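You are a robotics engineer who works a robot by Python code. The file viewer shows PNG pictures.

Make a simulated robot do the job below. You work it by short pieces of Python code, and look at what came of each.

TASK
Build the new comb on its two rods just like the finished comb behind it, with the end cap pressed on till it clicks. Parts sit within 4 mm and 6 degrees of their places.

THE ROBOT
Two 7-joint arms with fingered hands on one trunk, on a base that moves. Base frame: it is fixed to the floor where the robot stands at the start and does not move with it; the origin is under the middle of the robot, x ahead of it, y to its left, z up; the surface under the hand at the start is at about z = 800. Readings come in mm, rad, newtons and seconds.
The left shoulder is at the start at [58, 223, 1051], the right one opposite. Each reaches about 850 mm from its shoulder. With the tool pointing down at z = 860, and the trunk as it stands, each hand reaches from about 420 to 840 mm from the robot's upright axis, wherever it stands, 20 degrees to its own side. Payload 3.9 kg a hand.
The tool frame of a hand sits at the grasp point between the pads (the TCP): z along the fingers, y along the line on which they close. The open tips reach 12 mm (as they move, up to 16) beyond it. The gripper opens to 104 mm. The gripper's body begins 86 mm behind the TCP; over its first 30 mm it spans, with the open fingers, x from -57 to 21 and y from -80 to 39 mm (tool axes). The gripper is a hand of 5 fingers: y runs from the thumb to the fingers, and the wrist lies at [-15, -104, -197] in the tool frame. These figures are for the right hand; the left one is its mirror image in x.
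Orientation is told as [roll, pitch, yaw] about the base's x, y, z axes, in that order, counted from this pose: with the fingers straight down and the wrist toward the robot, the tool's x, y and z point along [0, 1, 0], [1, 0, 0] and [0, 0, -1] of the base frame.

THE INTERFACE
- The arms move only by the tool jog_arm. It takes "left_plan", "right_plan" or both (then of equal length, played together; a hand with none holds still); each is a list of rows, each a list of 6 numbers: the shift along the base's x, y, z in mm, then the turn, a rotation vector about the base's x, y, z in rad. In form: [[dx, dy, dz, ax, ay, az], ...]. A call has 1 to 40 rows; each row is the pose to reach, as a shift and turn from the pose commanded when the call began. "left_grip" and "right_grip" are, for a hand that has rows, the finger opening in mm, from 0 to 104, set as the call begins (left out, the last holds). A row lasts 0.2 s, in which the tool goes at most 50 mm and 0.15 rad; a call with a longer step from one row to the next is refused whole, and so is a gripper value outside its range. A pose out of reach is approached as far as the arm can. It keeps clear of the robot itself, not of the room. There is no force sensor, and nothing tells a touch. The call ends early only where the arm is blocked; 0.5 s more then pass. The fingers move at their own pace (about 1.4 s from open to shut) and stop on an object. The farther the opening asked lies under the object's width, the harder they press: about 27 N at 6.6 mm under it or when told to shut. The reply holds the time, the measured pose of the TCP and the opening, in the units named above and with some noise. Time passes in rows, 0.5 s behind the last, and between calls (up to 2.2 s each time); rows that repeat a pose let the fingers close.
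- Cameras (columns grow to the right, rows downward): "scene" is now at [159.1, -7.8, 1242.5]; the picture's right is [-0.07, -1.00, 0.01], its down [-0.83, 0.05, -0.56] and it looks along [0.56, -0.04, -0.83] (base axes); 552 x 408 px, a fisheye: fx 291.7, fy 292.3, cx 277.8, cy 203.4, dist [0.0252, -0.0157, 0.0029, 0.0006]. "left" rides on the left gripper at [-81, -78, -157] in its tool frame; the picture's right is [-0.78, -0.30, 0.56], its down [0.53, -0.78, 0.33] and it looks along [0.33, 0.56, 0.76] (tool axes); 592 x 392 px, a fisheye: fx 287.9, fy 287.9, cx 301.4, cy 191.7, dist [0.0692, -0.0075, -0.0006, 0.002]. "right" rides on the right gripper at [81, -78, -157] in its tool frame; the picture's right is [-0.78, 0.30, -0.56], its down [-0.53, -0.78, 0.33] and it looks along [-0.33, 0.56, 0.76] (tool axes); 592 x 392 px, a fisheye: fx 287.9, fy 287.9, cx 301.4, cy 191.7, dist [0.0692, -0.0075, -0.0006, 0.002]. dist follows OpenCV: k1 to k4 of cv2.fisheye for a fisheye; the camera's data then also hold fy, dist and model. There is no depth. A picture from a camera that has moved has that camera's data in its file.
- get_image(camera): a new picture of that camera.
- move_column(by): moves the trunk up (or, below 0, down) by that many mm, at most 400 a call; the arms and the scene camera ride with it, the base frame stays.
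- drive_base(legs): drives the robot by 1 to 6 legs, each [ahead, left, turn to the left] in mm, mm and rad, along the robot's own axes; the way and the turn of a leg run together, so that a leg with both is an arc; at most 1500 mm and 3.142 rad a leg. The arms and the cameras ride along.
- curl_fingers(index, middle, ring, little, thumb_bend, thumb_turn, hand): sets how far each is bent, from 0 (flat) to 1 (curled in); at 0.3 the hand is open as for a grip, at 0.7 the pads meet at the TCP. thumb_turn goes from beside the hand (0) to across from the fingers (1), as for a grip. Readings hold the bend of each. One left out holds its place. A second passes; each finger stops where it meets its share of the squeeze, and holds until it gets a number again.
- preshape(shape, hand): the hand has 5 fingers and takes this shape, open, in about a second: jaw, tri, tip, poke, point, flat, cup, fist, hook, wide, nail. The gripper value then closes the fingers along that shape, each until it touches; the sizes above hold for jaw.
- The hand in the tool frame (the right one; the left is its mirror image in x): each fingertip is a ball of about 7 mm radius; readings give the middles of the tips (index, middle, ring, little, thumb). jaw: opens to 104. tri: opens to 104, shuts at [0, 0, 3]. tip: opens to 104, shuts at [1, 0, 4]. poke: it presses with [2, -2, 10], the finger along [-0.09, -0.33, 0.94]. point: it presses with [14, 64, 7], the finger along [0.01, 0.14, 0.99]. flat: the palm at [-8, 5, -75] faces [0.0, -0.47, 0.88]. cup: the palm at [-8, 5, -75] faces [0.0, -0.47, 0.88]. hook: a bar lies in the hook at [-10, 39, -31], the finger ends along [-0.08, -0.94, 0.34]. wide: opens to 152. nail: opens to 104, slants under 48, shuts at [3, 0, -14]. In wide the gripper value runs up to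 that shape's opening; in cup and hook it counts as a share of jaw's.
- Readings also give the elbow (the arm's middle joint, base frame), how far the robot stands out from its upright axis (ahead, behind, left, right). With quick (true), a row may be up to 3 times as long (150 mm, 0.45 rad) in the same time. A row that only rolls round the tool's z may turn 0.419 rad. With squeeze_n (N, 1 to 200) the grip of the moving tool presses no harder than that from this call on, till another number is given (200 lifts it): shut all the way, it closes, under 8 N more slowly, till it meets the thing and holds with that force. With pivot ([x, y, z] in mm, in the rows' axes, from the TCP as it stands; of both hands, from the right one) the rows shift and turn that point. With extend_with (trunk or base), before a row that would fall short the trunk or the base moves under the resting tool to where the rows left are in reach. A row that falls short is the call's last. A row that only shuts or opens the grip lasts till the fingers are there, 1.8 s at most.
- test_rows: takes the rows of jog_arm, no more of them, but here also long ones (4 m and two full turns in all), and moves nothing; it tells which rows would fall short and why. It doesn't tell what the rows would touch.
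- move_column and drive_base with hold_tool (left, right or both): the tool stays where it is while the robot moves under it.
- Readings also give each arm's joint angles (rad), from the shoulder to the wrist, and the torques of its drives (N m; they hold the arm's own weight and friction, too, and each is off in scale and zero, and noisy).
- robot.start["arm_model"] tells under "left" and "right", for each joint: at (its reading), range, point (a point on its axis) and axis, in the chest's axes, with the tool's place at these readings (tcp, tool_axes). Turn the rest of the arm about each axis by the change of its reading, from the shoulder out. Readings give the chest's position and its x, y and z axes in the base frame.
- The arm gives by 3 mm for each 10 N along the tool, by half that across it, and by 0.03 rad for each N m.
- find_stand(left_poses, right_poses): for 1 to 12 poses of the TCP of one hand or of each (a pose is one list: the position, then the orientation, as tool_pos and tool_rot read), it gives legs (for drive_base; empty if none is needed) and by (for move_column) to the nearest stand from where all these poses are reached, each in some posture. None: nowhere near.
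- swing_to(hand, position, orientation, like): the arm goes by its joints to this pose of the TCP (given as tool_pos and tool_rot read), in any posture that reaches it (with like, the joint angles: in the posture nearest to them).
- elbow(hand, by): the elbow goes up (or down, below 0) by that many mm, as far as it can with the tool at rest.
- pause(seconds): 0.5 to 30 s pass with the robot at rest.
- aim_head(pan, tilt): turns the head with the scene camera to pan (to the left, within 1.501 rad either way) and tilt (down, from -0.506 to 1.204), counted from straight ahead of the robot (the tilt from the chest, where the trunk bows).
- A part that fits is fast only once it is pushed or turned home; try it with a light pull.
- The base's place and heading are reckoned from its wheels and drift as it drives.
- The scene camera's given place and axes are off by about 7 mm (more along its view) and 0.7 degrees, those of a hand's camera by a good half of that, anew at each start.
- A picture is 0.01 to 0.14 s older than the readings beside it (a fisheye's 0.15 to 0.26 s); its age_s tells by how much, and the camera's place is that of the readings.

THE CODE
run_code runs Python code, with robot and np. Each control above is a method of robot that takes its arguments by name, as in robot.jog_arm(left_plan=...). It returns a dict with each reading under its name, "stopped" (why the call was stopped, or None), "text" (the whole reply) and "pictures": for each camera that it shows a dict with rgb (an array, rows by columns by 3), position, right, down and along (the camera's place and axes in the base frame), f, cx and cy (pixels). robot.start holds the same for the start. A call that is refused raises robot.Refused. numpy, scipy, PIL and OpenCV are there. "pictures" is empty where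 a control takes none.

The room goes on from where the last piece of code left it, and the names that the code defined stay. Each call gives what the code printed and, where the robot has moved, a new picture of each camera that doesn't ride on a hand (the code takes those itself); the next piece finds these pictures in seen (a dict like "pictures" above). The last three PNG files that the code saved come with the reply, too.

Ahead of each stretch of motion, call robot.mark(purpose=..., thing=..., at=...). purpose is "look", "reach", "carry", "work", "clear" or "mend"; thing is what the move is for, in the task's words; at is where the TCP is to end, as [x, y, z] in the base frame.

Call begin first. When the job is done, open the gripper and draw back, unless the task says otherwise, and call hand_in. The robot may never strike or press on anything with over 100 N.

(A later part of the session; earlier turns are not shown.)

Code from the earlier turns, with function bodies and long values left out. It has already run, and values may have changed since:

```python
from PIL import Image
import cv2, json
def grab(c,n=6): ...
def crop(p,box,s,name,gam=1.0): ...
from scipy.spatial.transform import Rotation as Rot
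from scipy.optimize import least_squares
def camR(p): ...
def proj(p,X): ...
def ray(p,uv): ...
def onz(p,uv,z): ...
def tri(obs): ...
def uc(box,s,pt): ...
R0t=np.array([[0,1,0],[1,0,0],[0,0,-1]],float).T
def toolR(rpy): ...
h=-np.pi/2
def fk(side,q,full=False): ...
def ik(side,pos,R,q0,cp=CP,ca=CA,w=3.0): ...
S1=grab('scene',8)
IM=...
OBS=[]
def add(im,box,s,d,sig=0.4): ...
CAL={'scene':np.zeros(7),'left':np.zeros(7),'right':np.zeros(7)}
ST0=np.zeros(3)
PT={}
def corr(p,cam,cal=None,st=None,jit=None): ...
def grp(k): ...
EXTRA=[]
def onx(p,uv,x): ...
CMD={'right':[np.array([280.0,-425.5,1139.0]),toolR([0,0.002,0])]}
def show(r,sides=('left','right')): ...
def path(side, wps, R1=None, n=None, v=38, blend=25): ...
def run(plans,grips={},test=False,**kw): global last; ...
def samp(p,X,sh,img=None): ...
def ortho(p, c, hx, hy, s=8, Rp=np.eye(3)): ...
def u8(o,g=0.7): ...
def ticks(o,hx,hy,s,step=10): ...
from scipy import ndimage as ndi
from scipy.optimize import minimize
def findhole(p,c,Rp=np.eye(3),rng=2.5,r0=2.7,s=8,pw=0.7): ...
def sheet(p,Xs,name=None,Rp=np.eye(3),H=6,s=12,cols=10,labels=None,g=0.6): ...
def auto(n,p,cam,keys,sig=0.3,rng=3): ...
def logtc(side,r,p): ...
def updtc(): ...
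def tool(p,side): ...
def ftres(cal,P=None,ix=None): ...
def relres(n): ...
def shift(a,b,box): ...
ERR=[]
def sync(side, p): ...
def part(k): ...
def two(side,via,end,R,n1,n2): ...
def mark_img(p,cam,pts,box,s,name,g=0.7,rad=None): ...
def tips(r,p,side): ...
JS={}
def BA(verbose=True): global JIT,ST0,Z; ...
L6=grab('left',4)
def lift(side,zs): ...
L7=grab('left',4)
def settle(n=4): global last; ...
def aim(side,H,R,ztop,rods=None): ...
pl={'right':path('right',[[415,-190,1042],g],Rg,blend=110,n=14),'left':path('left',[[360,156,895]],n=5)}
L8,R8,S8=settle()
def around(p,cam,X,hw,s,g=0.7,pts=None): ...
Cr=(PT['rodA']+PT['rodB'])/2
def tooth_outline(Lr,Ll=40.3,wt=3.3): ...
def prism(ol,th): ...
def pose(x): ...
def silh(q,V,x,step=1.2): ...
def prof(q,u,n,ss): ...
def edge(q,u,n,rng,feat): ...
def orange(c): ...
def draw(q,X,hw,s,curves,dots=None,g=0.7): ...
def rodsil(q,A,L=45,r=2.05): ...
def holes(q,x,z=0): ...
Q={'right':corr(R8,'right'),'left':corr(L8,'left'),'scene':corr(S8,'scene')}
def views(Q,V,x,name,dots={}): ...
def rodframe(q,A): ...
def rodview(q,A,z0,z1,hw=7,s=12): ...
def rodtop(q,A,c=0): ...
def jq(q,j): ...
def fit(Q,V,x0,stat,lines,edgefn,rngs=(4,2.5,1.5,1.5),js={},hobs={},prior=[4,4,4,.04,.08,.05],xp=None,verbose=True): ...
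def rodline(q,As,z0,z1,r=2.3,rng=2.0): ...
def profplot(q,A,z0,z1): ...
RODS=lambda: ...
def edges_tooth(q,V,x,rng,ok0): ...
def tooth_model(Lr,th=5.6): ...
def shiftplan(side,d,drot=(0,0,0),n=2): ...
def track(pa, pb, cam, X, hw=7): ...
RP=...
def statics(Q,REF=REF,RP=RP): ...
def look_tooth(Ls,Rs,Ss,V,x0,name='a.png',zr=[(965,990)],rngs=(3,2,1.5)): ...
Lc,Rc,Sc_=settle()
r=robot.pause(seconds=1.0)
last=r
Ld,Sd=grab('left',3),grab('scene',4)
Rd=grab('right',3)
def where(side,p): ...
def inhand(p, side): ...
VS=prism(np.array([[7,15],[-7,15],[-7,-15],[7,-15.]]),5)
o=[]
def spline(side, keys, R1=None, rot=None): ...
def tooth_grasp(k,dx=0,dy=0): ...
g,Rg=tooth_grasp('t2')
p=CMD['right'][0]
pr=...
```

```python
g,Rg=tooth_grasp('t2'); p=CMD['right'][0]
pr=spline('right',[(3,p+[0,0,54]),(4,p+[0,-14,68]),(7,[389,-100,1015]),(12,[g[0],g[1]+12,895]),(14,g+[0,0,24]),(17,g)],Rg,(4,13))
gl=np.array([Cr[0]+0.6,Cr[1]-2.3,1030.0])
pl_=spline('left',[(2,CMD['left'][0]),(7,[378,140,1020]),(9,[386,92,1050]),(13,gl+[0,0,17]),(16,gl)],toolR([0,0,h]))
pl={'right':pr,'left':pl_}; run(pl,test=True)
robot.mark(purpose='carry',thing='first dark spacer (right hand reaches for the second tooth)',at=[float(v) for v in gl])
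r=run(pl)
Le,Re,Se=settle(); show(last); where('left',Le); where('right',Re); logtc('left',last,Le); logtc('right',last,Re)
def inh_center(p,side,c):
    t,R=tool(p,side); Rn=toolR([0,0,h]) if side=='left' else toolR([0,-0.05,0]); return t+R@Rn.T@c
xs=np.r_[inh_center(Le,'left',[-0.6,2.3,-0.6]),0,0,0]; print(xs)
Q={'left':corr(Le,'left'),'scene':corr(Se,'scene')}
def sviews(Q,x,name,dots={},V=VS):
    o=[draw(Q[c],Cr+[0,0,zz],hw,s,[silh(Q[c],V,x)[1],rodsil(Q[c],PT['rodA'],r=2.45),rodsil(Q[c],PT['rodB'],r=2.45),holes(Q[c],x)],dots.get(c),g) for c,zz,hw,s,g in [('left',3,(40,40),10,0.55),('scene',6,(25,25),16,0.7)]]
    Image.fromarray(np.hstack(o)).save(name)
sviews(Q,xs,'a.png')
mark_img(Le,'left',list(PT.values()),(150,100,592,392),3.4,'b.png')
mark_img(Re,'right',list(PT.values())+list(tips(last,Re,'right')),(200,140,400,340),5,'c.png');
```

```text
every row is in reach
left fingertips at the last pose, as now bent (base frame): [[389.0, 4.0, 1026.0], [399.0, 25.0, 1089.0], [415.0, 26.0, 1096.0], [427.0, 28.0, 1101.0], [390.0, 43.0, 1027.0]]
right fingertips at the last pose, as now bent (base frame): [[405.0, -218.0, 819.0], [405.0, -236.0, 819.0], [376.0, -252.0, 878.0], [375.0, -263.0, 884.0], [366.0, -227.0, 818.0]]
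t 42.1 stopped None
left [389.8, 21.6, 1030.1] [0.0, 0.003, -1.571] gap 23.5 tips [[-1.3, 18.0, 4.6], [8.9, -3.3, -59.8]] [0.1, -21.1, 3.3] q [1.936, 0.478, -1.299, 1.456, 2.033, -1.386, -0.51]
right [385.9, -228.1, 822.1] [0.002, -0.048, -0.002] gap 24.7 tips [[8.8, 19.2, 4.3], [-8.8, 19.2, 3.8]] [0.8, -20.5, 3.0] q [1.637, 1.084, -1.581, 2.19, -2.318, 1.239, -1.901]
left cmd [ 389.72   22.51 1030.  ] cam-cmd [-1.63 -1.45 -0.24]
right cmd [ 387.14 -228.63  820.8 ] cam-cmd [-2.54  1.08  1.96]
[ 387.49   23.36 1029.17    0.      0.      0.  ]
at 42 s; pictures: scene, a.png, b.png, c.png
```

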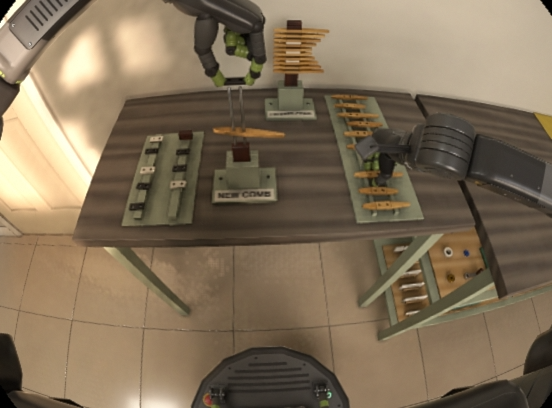

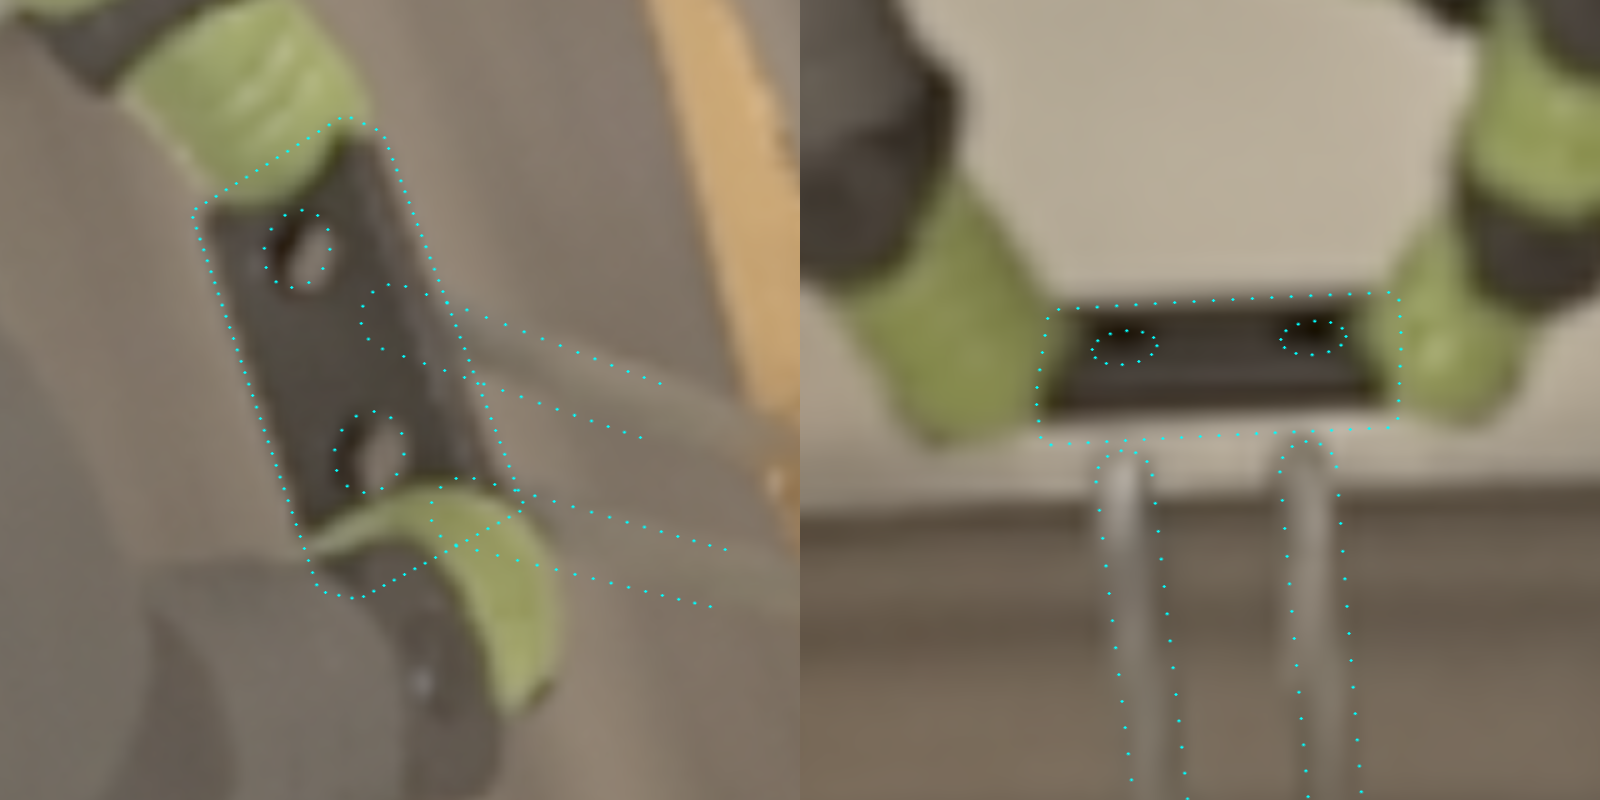

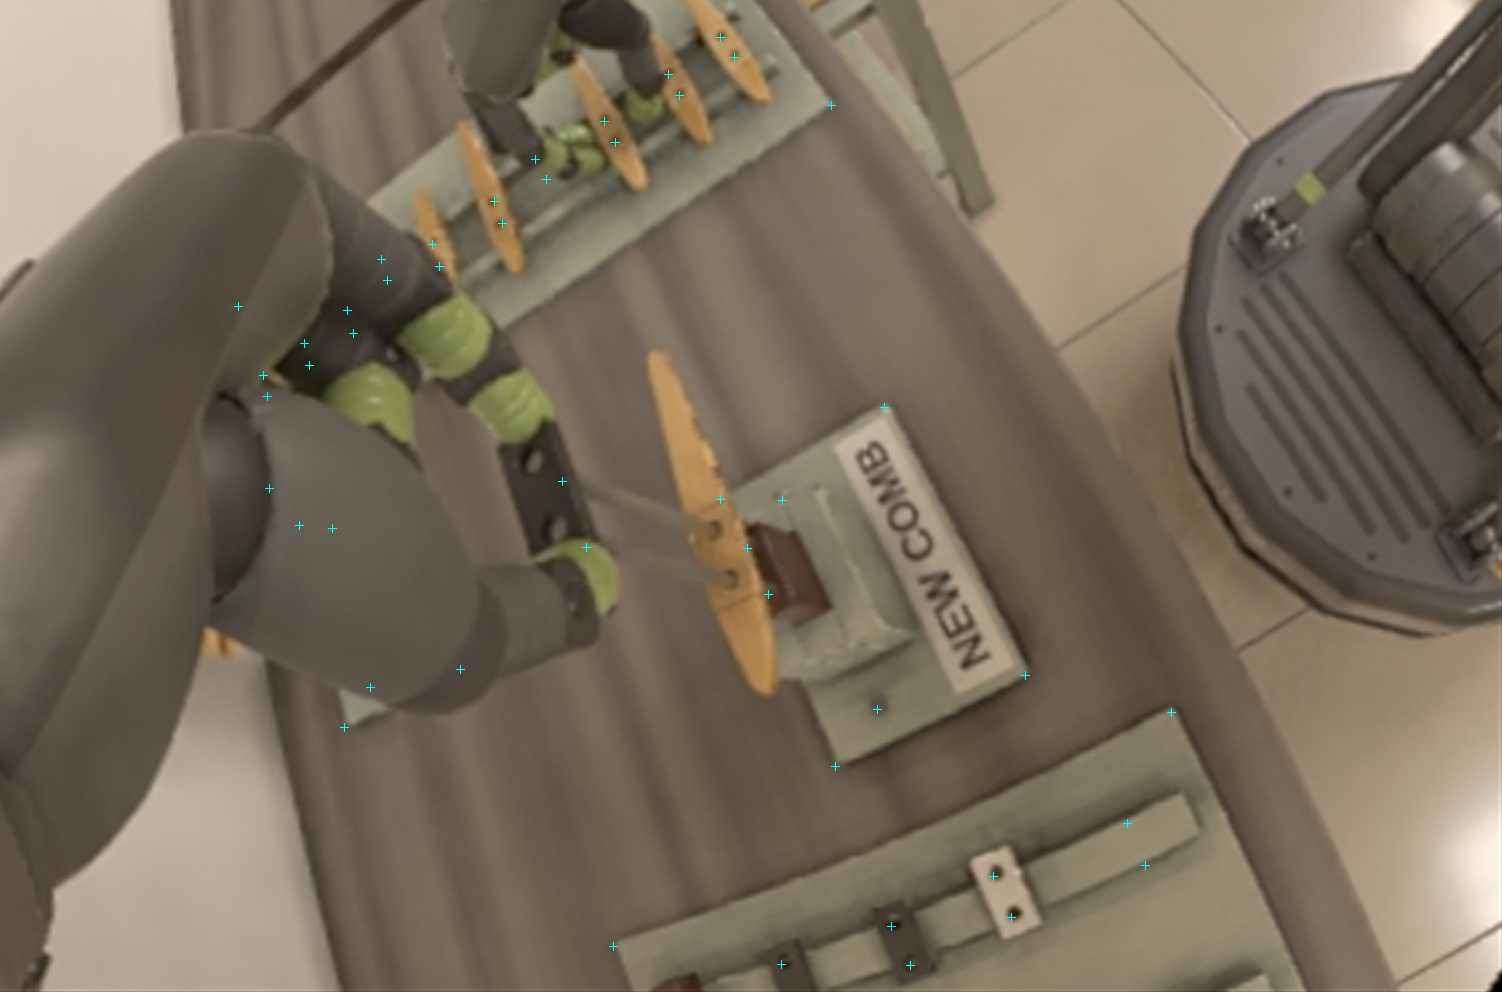

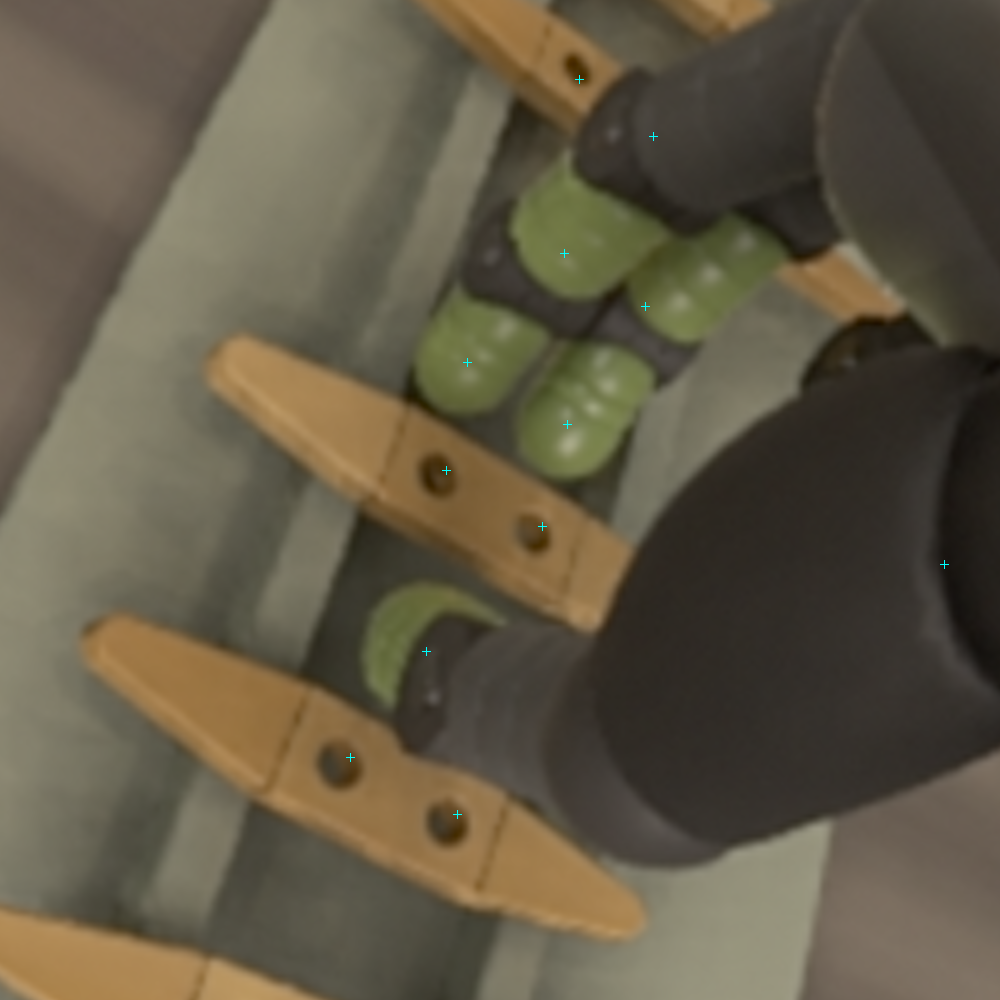

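```python
Image.fromarray(np.vstack([np.hstack([profplot(Q[c],PT[k],*z) for c,z in[('left',(950,990)),('scene',(1006,1013)),('scene',(955,1000))]]) for k in('rodA','rodB')])).save('b.png')
for c,zs in [('left',[(945,970),(970,995)]),('scene',[(1003,1013),(960,1000)])]: print(c,[rodline(Q[c],RODS(),*z,r=2.45)[0] for z in zs])
keys=['nSL','nFL','nNL','nNR','kNR','kFR','kTNL','B1a','B1b','t0a','t0b','t2a']
T=[]
for k in keys:
    u=proj(Q['left'],PT[k])[0]; o=crop(Le,(u[0]-7.5,u[1]-7.5,u[0]+8.5001,u[1]+8.5001),16,None,0.7).copy(); cv2.drawMarker(o,(128,128),(0,255,255),cv2.MARKER_CROSS,15,1); cv2.putText(o,k,(2,14),0,0.5,(255,0,0),1); T.append(o)
Image.fromarray(np.vstack([np.hstack(T[:6]),np.hstack(T[6:])])).save('a.png')
```

```text
left [np.float64(-0.9872593802053456), np.float64(-0.8677828612318285)]
scene [np.float64(0.7793081389317495), np.float64(1.070381083389817)]
at 42 s; pictures: b.png, a.png
```

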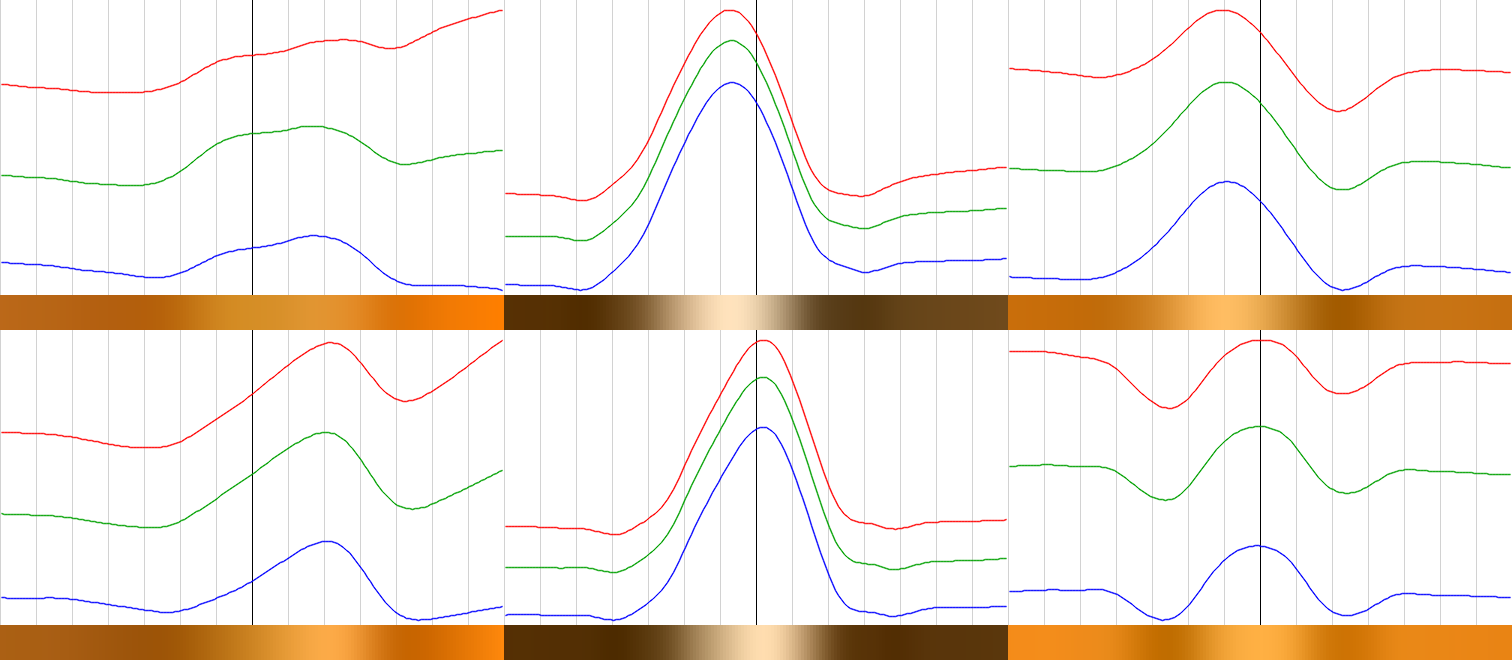

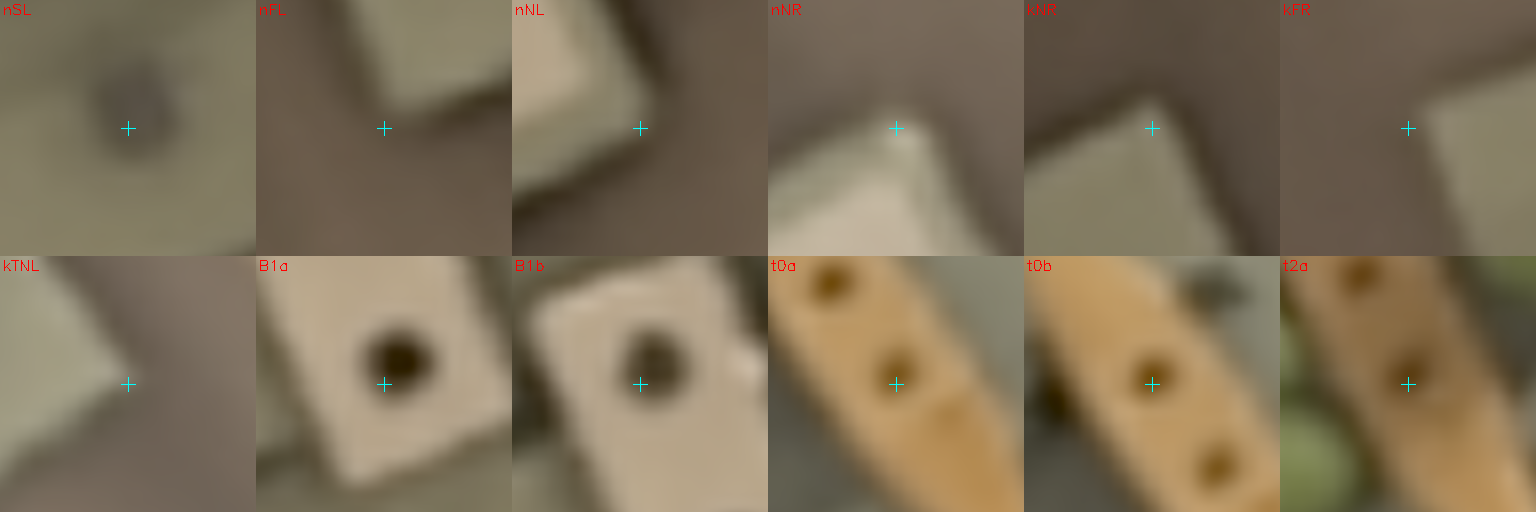

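```python
LINES=[]; JD=[.8,.8,.8,2.2,2.2,2.2]
def BA(verbose=True):
    global ST0,Z,JIT
    names=sorted({o[1] for o in OBS}); groups=sorted({grp(k) for k in names}); imn=list(IM)
    x0=np.r_[CAL['scene'],CAL['left'],CAL['right'],ST0,[np.median([PT[k][2] for k in names if grp(k)==g]) for g in groups],np.concatenate([PT[k][:2] for k in names]),np.concatenate([JIT.get(n,np.zeros(6)) for n in imn])]
    ng=len(groups); gi=np.array([groups.index(grp(k)) for k in names]); ix={k:i for i,k in enumerate(names)}
    per={n:([ix[o[1]] for o in OBS if o[0]==n],np.array([o[2] for o in OBS if o[0]==n]),np.array([o[3] for o in OBS if o[0]==n])) for n in imn}
    pairs=np.array([(ix[k],ix[k[:-1]+'b']) for k in names if k[-1]=='a' and k[:-1]+'b' in ix]+[(ix['rodA'],ix['rodB'])])
    js=np.array([JS.get(n,JD if IM[n][1]!='scene' else [.3,.3,.3,1,1,1]) for n in imn])
    def un(x):
        cal={'scene':x[:7],'left':x[7:14],'right':x[14:21]}; z=x[24:24+ng]
        P=np.c_[x[24+ng:24+ng+2*len(names)].reshape(-1,2),z[gi]]
        return cal,x[21:24],z,P,x[24+ng+2*len(names):].reshape(-1,6)
    def f(x,det=False):
        cal,st,z,P,J=un(x); res=[];D={};DL=[]
        for i,n in enumerate(imn):
            p,cam,s=IM[n]; ii,uv,sg=per[n]; q=corr(p,cam,cal[cam],st if s==0 else None,J[i])
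            for m,k,zz,u,nn,sgl in LINES:
                if m==n: e=(proj(q,[*P[ix[k],:2],zz])[0]-u)@nn; res.append([e/sgl]); DL.append((n,k,round(float(e),2)))
            if not len(ii): continue
            e=proj(q,P[ii])-uv; D[n]=e
            res.append((e/sg[:,None]).ravel())
        if det: return D,DL
        res+= [cal['scene']/[4,4,6,7,7,7,3],cal['left']/[2.5,2.5,3.5,4,4,4,3],cal['right']/[2.5,2.5,3.5,4,4,4,3],st/[3,3,4],(J/js).ravel()]
        res.append((np.linalg.norm(P[pairs[:,0]]-P[pairs[:,1]],axis=1)-16)/0.15)
        res.append((P[ix['rodA'],:2]-P[ix['rbA'],:2])/0.4); res.append((P[ix['rodB'],:2]-P[ix['rbB'],:2])/0.4)
        for fn in EXTRA: res.append(fn(cal,P,ix))
        return np.concatenate(res)
    s=least_squares(f,x0,loss='soft_l1',f_scale=1.5,max_nfev=15)
    cal,st,z,P,J=un(s.x)
    for k in cal: CAL[k]=cal[k].copy()
    ST0=st.copy(); Z=dict(zip(groups,z)); JIT=dict(zip(imn,J))
    for k in names: PT[k]=P[ix[k]].copy()
    if verbose:
        sd=np.sqrt(np.diag(np.linalg.pinv(s.jac.T@s.jac)))
        for i,k in enumerate(['scene','left','right']): print(k,CAL[k],'sd',sd[7*i:7*i+7])
        print('st',ST0,{g:(float(round(v,1)),float(round(sd[24+i],1))) for i,(g,v) in enumerate(Z.items())})
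        D,DL=f(s.x,True)
        for n,e in D.items():
            m=np.linalg.norm(e,axis=1); print(n,'rms',np.sqrt((m**2).mean()).round(2),'worst',names[per[n][0][m.argmax()]],m.max().round(2),'jit',JIT[n])
        print(DL)
def addline(n,q,k,z,c,sg=0.25):
    A=PT[k]; e=rodframe(q,A)[1]; X=np.array([A[0],A[1],z]); u=proj(q,[X+c*e,X+c*e+[0,0,1]]); d=u[1]-u[0]; d/=np.linalg.norm(d)
    LINES.append((n,k,z,u[0],np.array([d[1],-d[0]]),sg))
IM['Le']=(Le,'left',1); IM['Se']=(Se,'scene',1); IM['R8']=(R8,'right',1); IM['L8']=(L8,'left',1); IM['Re']=(Re,'right',1)
for k,d in {'nSL':(7,-17),'nFL':(13,-12),'kNR':(3,-33),'kFR':(10,-24),'kTNL':(6,-8),'B1a':(14,-22),'B1b':(14,-18),'t0a':(0,-12),'t0b':(0,-8),'t2a':(0,-12),'nNL':(8,-16)}.items():
    OBS.append(('Le',k,proj(Q['left'],PT[k])[0]+np.array(d)/16,0.3 if k[0] in 'Bt' or k=='nSL' else 0.5))
for k in('rodA','rodB'): addline('Le',Q['left'],k,970,-0.95)
addline('Se',Q['scene'],'rodA',990,0.5,0.2); addline('Se',Q['scene'],'rodB',990,0.1,0.2)
qs1=corr(S1,'scene',jit=JIT['S1'])
for k in ['nSL','nSR','nfSL','nfSR','kFL','A2a','A2b','B1a','B1b','kNR']:
    uv,cc=track(qs1,Q['scene'],'scene',PT[k],5)
    if cc>0.9: OBS.append(('Se',k,uv,0.2))
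add('R8',(120,185),7,{'nSL':(344,545),'nFL':(333,397),'nFR':(873,668),'nNL':(148,790),'nNR':(738,1038)},0.5)
qr=corr(R8,'right'); ql=corr(L8,'left')
addline('R8',qr,'rodA',965,-1.27); addline('R8',qr,'rodB',965,-1.45)
for k in('rodA','rodB'): addline('L8',ql,k,1005,-0.55)
for k in['B1a','B1b','A2a','A2b','A0b','A4b']: OBS.append(('L8',k,proj(ql,findhole(ql,PT[k],rng=3)[0])[0],0.3))
o=auto('Re',Re,'right',['t0a','t0b','t1a','t1b','t2a','t2b','t7a','t7b'],rng=4)
BA(); print(RODS()); Cr=(PT['rodA']+PT['rodB'])/2
```

```text
scene [  5.02   6.52  -3.17  -5.29   1.05 -12.94  -1.22] sd [1.22 1.07 1.95 1.83 1.98 1.71 2.78]
left [-1.82  0.49 -4.23 -2.06 -3.07  0.47 -0.52] sd [0.61 0.55 1.27 1.55 1.65 1.53 2.  ]
right [ 0.46  1.21  5.84 -8.82  3.98  2.11 -0.57] sd [0.6  0.53 1.42 2.07 2.01 1.8  2.28]
st [-1.87 -0.57 -0.38] {'cap': (1025.7, 1.4), 'plate': (808.7, 1.2), 'rb': (903.8, 1.3), 'rod': (1014.5, 1.0), 'screw': (809.4, 1.1), 'spacer': (820.0, 1.1), 'tooth': (821.1, 1.1), 'tray': (804.9, 1.1)}
S0 rms 0.44 worst A1a 1.04 jit [ 0.07  0.03  0.06  0.03 -0.77  0.17]
L0 rms 0.3 worst A3a 0.66 jit [-0.47 -0.39 -0.19 -0.53  1.19  1.44]
R0 rms 0.18 worst kTFR 0.4 jit [-0.18  0.12  0.25  0.95  0.7  -0.88]
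S1 rms 0.36 worst kFL 0.78 jit [-0.06 -0.02 -0.02 -0.39  0.4   0.15]
L1 rms 0.28 worst B2b 0.64 jit [ 0.58  0.22 -0.59  0.23  0.08  1.02]
R1 rms 0.22 worst nSR 0.48 jit [-0.16  0.04  0.06 -0.12  0.39 -0.17]
R3 rms 0.28 worst nfFR 0.96 jit [-0.44 -0.02 -3.01  0.06 -1.28 -0.82]
L3 rms 0.21 worst kNR 0.64 jit [-0.68  0.18 -0.84  0.01  0.74 -0.95]
L2 rms 0.25 worst A0b 0.39 jit [-0.24 -0.4   0.03 -0.86  0.06 -0.39]
R5 rms 0.11 worst t3b 0.2 jit [-0.55  0.33 -0.02  0.2   0.47 -0.8 ]
L5 rms 0.14 worst B0a 0.29 jit [-0.29  0.33  0.2  -1.9   0.63  1.15]
Le rms 0.3 worst kNR 0.69 jit [ 0.26  0.25  0.26  1.51 -1.24 -1.12]
Se rms 0.37 worst B1b 0.9 jit [-0.03 -0.03 -0.05  0.25  0.42 -0.2 ]
R8 rms 0.19 worst nFL 0.29 jit [ 1.31  0.2   0.05 -1.43 -0.81  0.89]
L8 rms 0.07 worst B1b 0.12 jit [ 0.29 -0.08  0.24 -0.31 -0.8   0.41]
Re rms 0.08 worst t7b 0.15 jit [ 0.85 -0.66 -0.04 -0.66  0.45  0.8 ]
[('Le', 'rodA', -0.04), ('Le', 'rodB', -0.05), ('Se', 'rodA', -0.17), ('Se', 'rodB', 0.1), ('R8', 'rodA', 0.09), ('R8', 'rodB', 0.08), ('L8', 'rodA', -0.0), ('L8', 'rodB', -0.0)]
[array([ 388.82,   32.94, 1014.5 ]), array([ 388.8 ,   16.89, 1014.5 ])]
at 42 s; pictures: none, as the robot has not moved
```

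```python
def findhole2(q,c,th=3.8,r0=2.8,rng=2.0,s=6,sig=0.55,Rp=np.eye(3)):
    H=rng+4.2; o=np.sqrt(np.clip(ortho(q,c,H,H,s,Rp),1,255)); n=o.shape[0]; xs=H-(np.arange(n)+.5)/s; X,Y=np.meshgrid(xs,xs,indexing='ij')
    d=Rp.T@(q['position']-c); sh=d[:2]/d[2]*th
    top=ndi.gaussian_filter((np.hypot(X,Y)<r0)*1.,sig*s); lens=ndi.gaussian_filter(((np.hypot(X,Y)<r0)&(np.hypot(X-sh[0],Y-sh[1])<r0))*1.,sig*s)
    green=ndi.binary_dilation(o[...,1]>o[...,0]*1.0+0.05,iterations=4)
    def cost(v):
        T=ndi.shift(top,-v*s,order=1); L=ndi.shift(lens,-v*s,order=1); m=(np.hypot(X-v[0],Y-v[1])<4.1)&~green
        if m.sum()<300: return 1
        W=T-L; A=np.c_[np.ones(m.sum()),X[m],Y[m],W[m],L[m],W[m]*((X[m]-v[0])*sh[1]-(Y[m]-v[1])*sh[0])]; b=o[m]
        e=b-A@np.linalg.lstsq(A,b,rcond=None)[0]; return (e**2).sum()/((b-b.mean(0))**2).sum()
    gs=[(cost(np.array([i,j])),i,j) for i in np.arange(-rng,rng+.1,0.66) for j in np.arange(-rng,rng+.1,0.66)]; _,i,j=min(gs)
    r=minimize(cost,[i,j],method='Nelder-Mead',options={'initial_simplex':np.array([[i,j],[i+.3,j],[i,j+.3]]),'xatol':.03,'fatol':1e-3})
    return np.array(c)+Rp@[r.x[0],r.x[1],0],r.fun
for p in (L6,L7,L8,Ld,Le):
    q=inhand(p,'left'); print([ (lambda r:(r[0][:2],round(r[1],2)))(findhole2(q,np.array([-0.6,2.3+e,-0.6]))) for e in(8,-8)])
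def edges_spacer(q,V,x,rng,ymax=10,dark=True):
    P,u,n=silh(q,V,x); sg=-1 if dark else 1
    s,g,ci,co=edge(q,u,n,rng,lambda pr:sg*pr.mean(-1))
    ok=(np.abs(P[:,1])<ymax)&(g>3)&(np.abs(s)<rng-0.05)
    return P[ok],(u+n*s[:,None])[ok],n[ok]
VS=prism(np.array([[6.7,15],[-6.7,15],[-6.7,-15],[6.7,-15.]]),3.8)
Q={'left':corr(Le,'left',jit=JIT['Le']),'scene':corr(Se,'scene',jit=JIT['Se'])}
REFL={'left':Q['left'],'scene':Q['scene']}
RPL={'left':[PT['nSL'],PT['nFL'],PT['nNL'],PT['nNR'],[349,55,809],[349,0,809],PT['kNR'],PT['kFR'],PT['kTNL']],'scene':RP['scene']}
def scenehole(q,X):
    u=proj(q,X)[0]; A=cv2.getRectSubPix(q['rgb'].mean(2).astype(np.float32),(9,3),tuple(map(float,u))); return A
def look_spacer(Ls,Ss,c0,name='a.png',dark=True,zr=(955,990),dz=0):
    Q={'left':corr(Ls,'left'),'scene':corr(Ss,'scene')}; stat=statics(Q,REFL,RPL)
    x0=np.r_[inh_center(Ls,'left',c0),0,0,0]; t,R=pose(x0)
    hh=[findhole2(Q['left'],t+[0,e,0]) for e in(8,-8)]; print('holes',[(a-t,round(b,2)) for a,b in hh])
    hobs={'left':[(np.array([0,e,0.]),proj(Q['left'],a)[0],sg) for (a,b),e,sg in zip(hh,(8,-8),(0.45,0.3))]}
    cl,ll=rodline(Q['left'],RODS(),*zr,r=2.45); print('rod line',cl)
    xf,Qf,dots,J=fit(Q,VS,x0,stat,{'left':[(l,0.3) for l in ll]},lambda c,q,x,r:edges_spacer(q,VS,x,r,9,dark) if (dark or c=='left') else (np.zeros((0,3)),np.zeros((0,2)),np.zeros((0,2))),rngs=(2.5,1.5),hobs=hobs,prior=[3,3,1.2,.03,.06,.05],js={'left':[.8,.8,.8,2,2,2]})
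    sviews(Qf,xf,name,dots,VS); return xf,Qf
xs,Qs=look_spacer(Le,Se,[-0.6,2.3,-0.6])
```

```text
[(array([ 0.37, 11.54]), np.float64(0.22)), (array([ 1.47, -6.11]), np.float64(0.17))]
[(array([-0.33,  9.8 ]), np.float64(0.2)), (array([-0.29, -5.42]), np.float64(0.07))]
[(array([ 0.35, 10.11]), np.float64(0.08)), (array([-0.36, -5.78]), np.float64(0.15))]
[(array([-0.37, 10.48]), np.float64(0.08)), (array([-0.7 , -5.33]), np.float64(0.04))]
[(array([-0.3 , 10.59]), np.float64(0.07)), (array([-0.66, -5.28]), np.float64(0.08))]
holes [(array([0.28, 8.28, 0.  ]), np.float64(0.06)), (array([-0.06, -7.57,  0.  ]), np.float64(0.08))]
rod line -0.6147515492194567
   left stat [-0.03  0.03 -0.05  0.04 -0.01  0.04  0.   -0.03 -0.01  0.03 -0.01 -0.01  0.04  0.06 -0.09  0.03  0.02 -0.08]
   left line [-0.03 -0.01]
   left hole [ 0.39 -0.06  0.11 -0.06]
   left edge [39.   -0.16  0.13]
   scene stat [ 0.    0.05  0.    0.06 -0.01  0.04 -0.    0.05  0.02  0.06  0.01  0.07  0.01  0.01 -0.01  0.03]
   scene edge [21.    0.06  0.08]
   J [ 0.09  0.29 -0.1   1.21 -1.7  -0.82 -0.06 -0.    0.01  0.01  0.28 -0.03]
part [ 387.88   24.02 1028.77] off [-0.93 -0.9 ] deg [ 0.17 -0.85 -0.52] sd [0.51 0.51 0.51] [1.41 1.87 1.02]
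at 42 s; pictures: a.png
```

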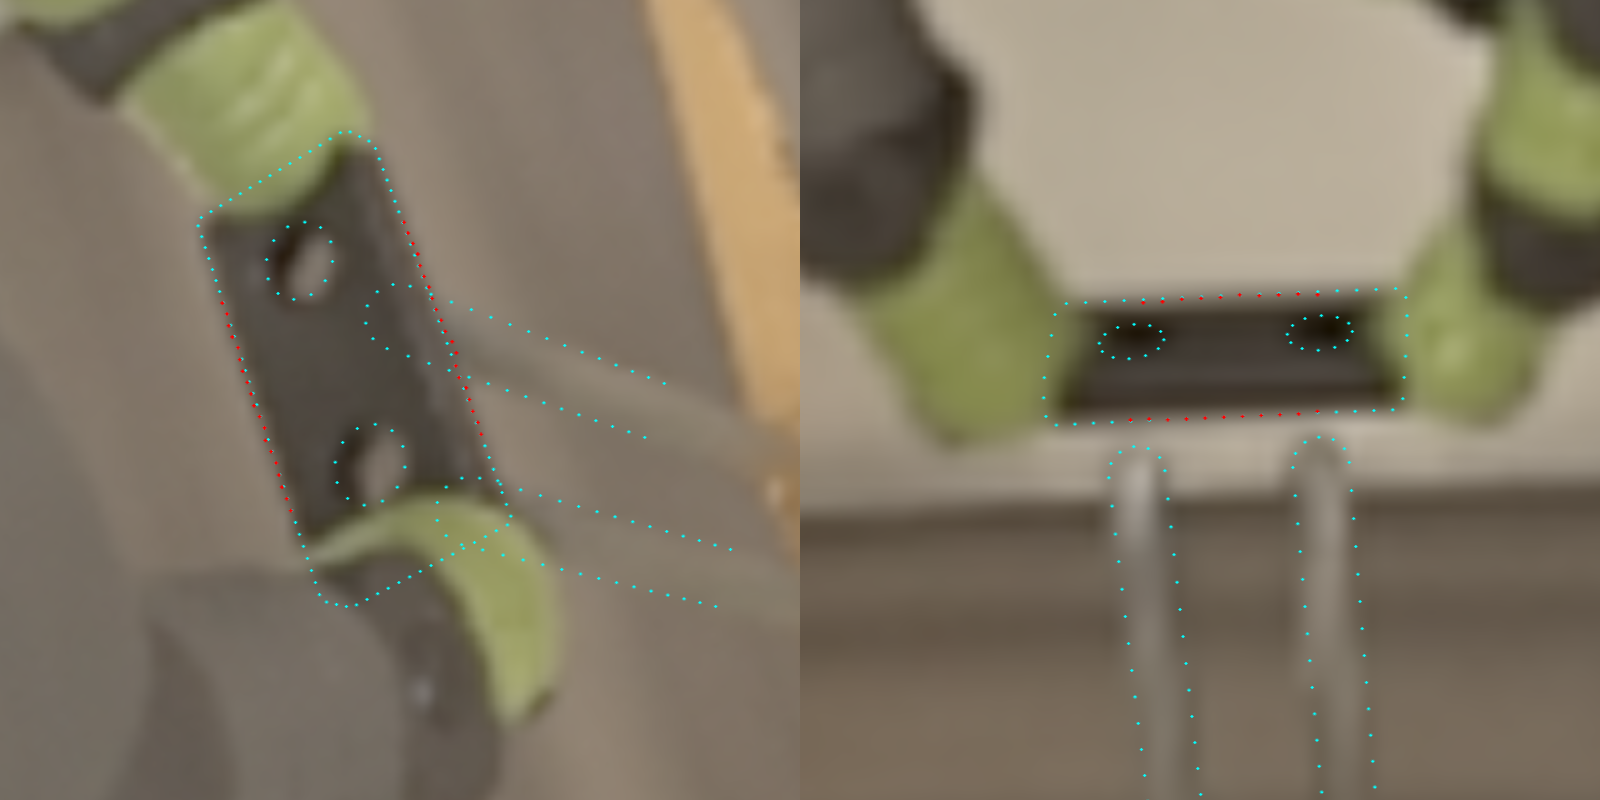

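```python
def locate(p,side,keys,z=None):
    q=corr(p,side); ob=[]
    for k in keys:
        u=proj(q,PT[k])[0]
        if not(8<u[0]<584 and 8<u[1]<384): continue
        X,sc=findhole(q,PT[k],rng=4.5)
        if sc>0.3: ob.append((k,proj(q,X)[0]))
    X=np.array([PT[k] for k,_ in ob]); uv=np.array([u for _,u in ob])
    s=least_squares(lambda j:np.r_[((proj(jq(q,j),X)-uv)/0.3).ravel(),j/[1,1,1,2,2,2]],np.zeros(6),loss='soft_l1')
    print('locate',[k for k,_ in ob],'j',s.x,'res',np.linalg.norm(proj(jq(q,s.x),X)-uv,axis=1))
    t,R=tool(p,side); dR=Rot.from_rotvec(s.x[3:]*1e-3).as_matrix()
    return q['position']+s.x[:3]+dR@(t-q['position']),jq(q,s.x)
t,qq=locate(Re,'right',['t0a','t0b','t1a','t1b','t2a','t2b','t7a','t7b']); c,yw=part('t2'); print(t,c,yw)
d=c+[0.3,0,0.1]-t; print(d)
p,R=CMD['left']
pl={'left':[(p+v,R) for v in np.array([[0.7,1.1,-3.5],[0.7,1.1,-6.5],[0.7,1.1,-9],[0.7,1.1,-11.5],[0.7,1.1,-14.5]])],'right':[(CMD['right'][0]+d,CMD['right'][1])]*5}
robot.mark(purpose='carry',thing='first dark spacer',at=[389,22.6,1015.5])
r=run(pl,{'right':0})
Lf,Rf,Sf=settle(); show(last); where('left',Lf)
xs2,Qs2=look_spacer(Lf,Sf,[-0.6,2.3,-0.6],zr=(950,985))
crop(Rf,(220,170,380,310),6,'b.png',0.7)
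```

```text
locate ['t0a', 't0b', 't1a', 't1b', 't2a', 't2b', 't7a', 't7b'] j [ 0.86 -0.71 -0.03 -0.37  0.47  0.78] res [0.02 0.03 0.04 0.02 0.05 0.09 0.15 0.13]
[ 385.46 -228.25  822.72] [ 386.51 -227.93  821.06] -0.002435802219165751
[ 1.36  0.32 -1.55]
t 44.3 stopped None
left [390.1, 23.7, 1016.3] [0.0, 0.003, -1.569] gap 23.5 tips [[-1.3, 18.0, 4.6], [8.9, -3.3, -59.8]] [0.1, -21.1, 3.3] q [1.906, 0.496, -1.304, 1.484, 2.014, -1.365, -0.513]
right [388.3, -228.4, 822.6] [0.002, -0.051, -0.007] gap 10.7 tips [[9.2, 12.9, 3.5], [-8.8, 12.5, 2.9]] [-0.5, -11.8, 1.8] q [1.634, 1.079, -1.581, 2.183, -2.327, 1.239, -1.895]
left cmd [ 390.42   23.61 1015.5 ] cam-cmd [-1.76 -1.13  0.13]
holes [(array([1.38, 6.57, 0.  ]), np.float64(0.15)), (array([ 0.27, -6.78,  0.  ]), np.float64(0.15))]
rod line -0.8148824461417097
   left stat [-0.24  0.01  0.17  0.18 -0.29  0.06 -0.02  0.03  0.01  0.04 -0.07  0.11 -0.04  0.    0.12  0.1   0.05 -0.09]
   left line [-0.16 -0.12]
   left hole [ 2.35  0.84  0.05 -1.6 ]
   left edge [38.   -0.17  0.17]
   scene stat [-0.06  0.08 -0.05 -0.07 -0.    0.07 -0.02  0.08  0.06  0.06  0.1   0.05  0.01  0.05 -0.02  0.06]
   scene edge [20.    0.02  0.11]
   J [-0.13  0.01 -0.82  4.21 -2.63 -0.05 -0.06  0.02  0.02  0.03  0.25 -0.01]
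part [ 388.46   25.31 1013.64] off [-0.35  0.4 ] deg [ 1.47 -1.91  0.16] sd [0.61 0.93 0.62] [2.33 2.22 1.45]
at 44 s; pictures: scene, a.png, b.png
```

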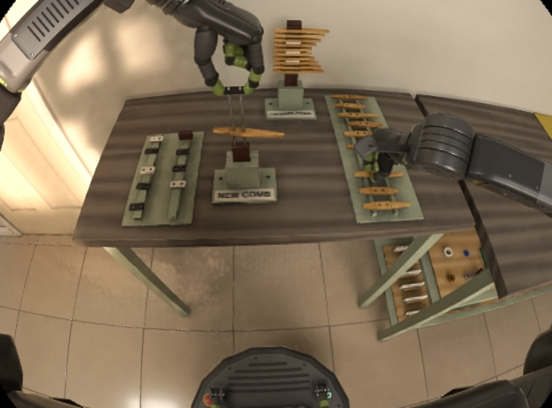

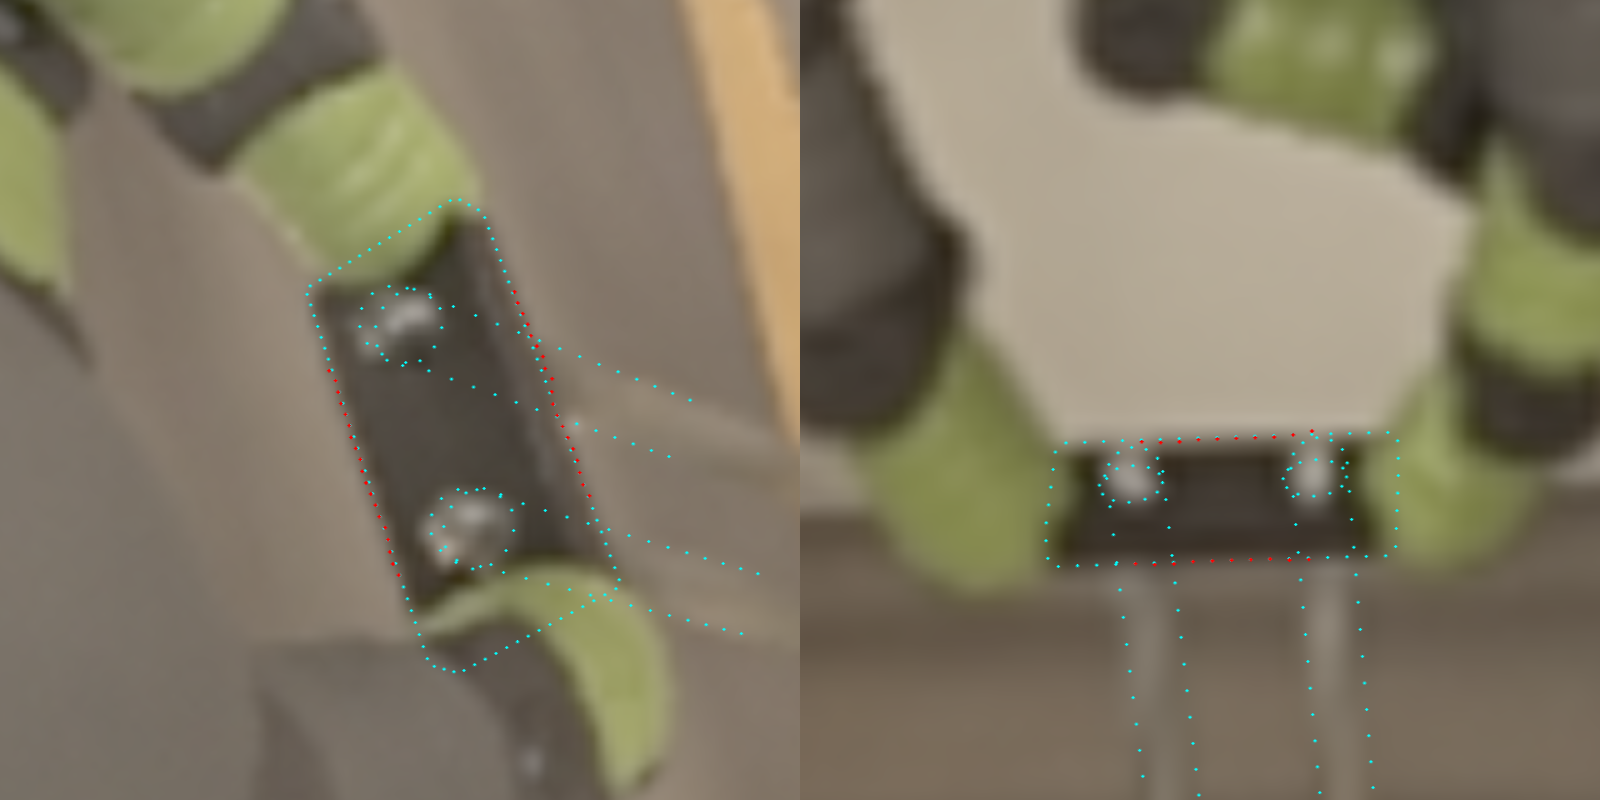

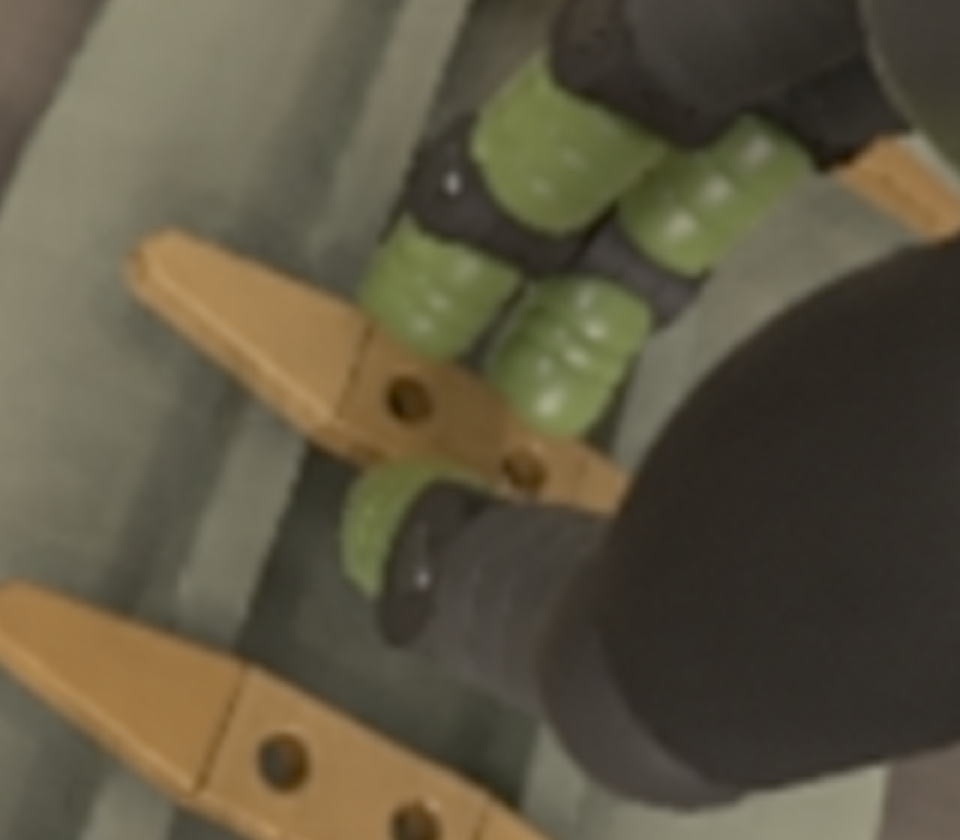

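```python
p,R=CMD['left']
r=run({'left':[(p+[0,0,-z],R) for z in (7,12)]})
robot.mark(purpose='clear',thing='first dark spacer',at=[389,22.6,1003.5])
r=run({'left':[tuple(CMD['left'])]},{'left':40})
Lg,Rg_,Sg=settle(); show(last,['left'])
Image.fromarray(np.hstack([crop(Sg,(200,70,300,180),8,None,0.7),crop(Lg,(280,190,420,320),6.77,None,0.7)[:880]])).save('a.png')
```

```text
t 47.2 stopped None
left [389.3, 22.2, 1002.2] [0.0, 0.003, -1.571] gap 41.0 tips [[-0.5, 27.2, 4.3], [8.5, -3.6, -46.9]] [0.0, -28.3, 2.4] q [1.883, 0.501, -1.307, 1.501, 2.0, -1.347, -0.515]
at 47 s; pictures: scene, a.png
```

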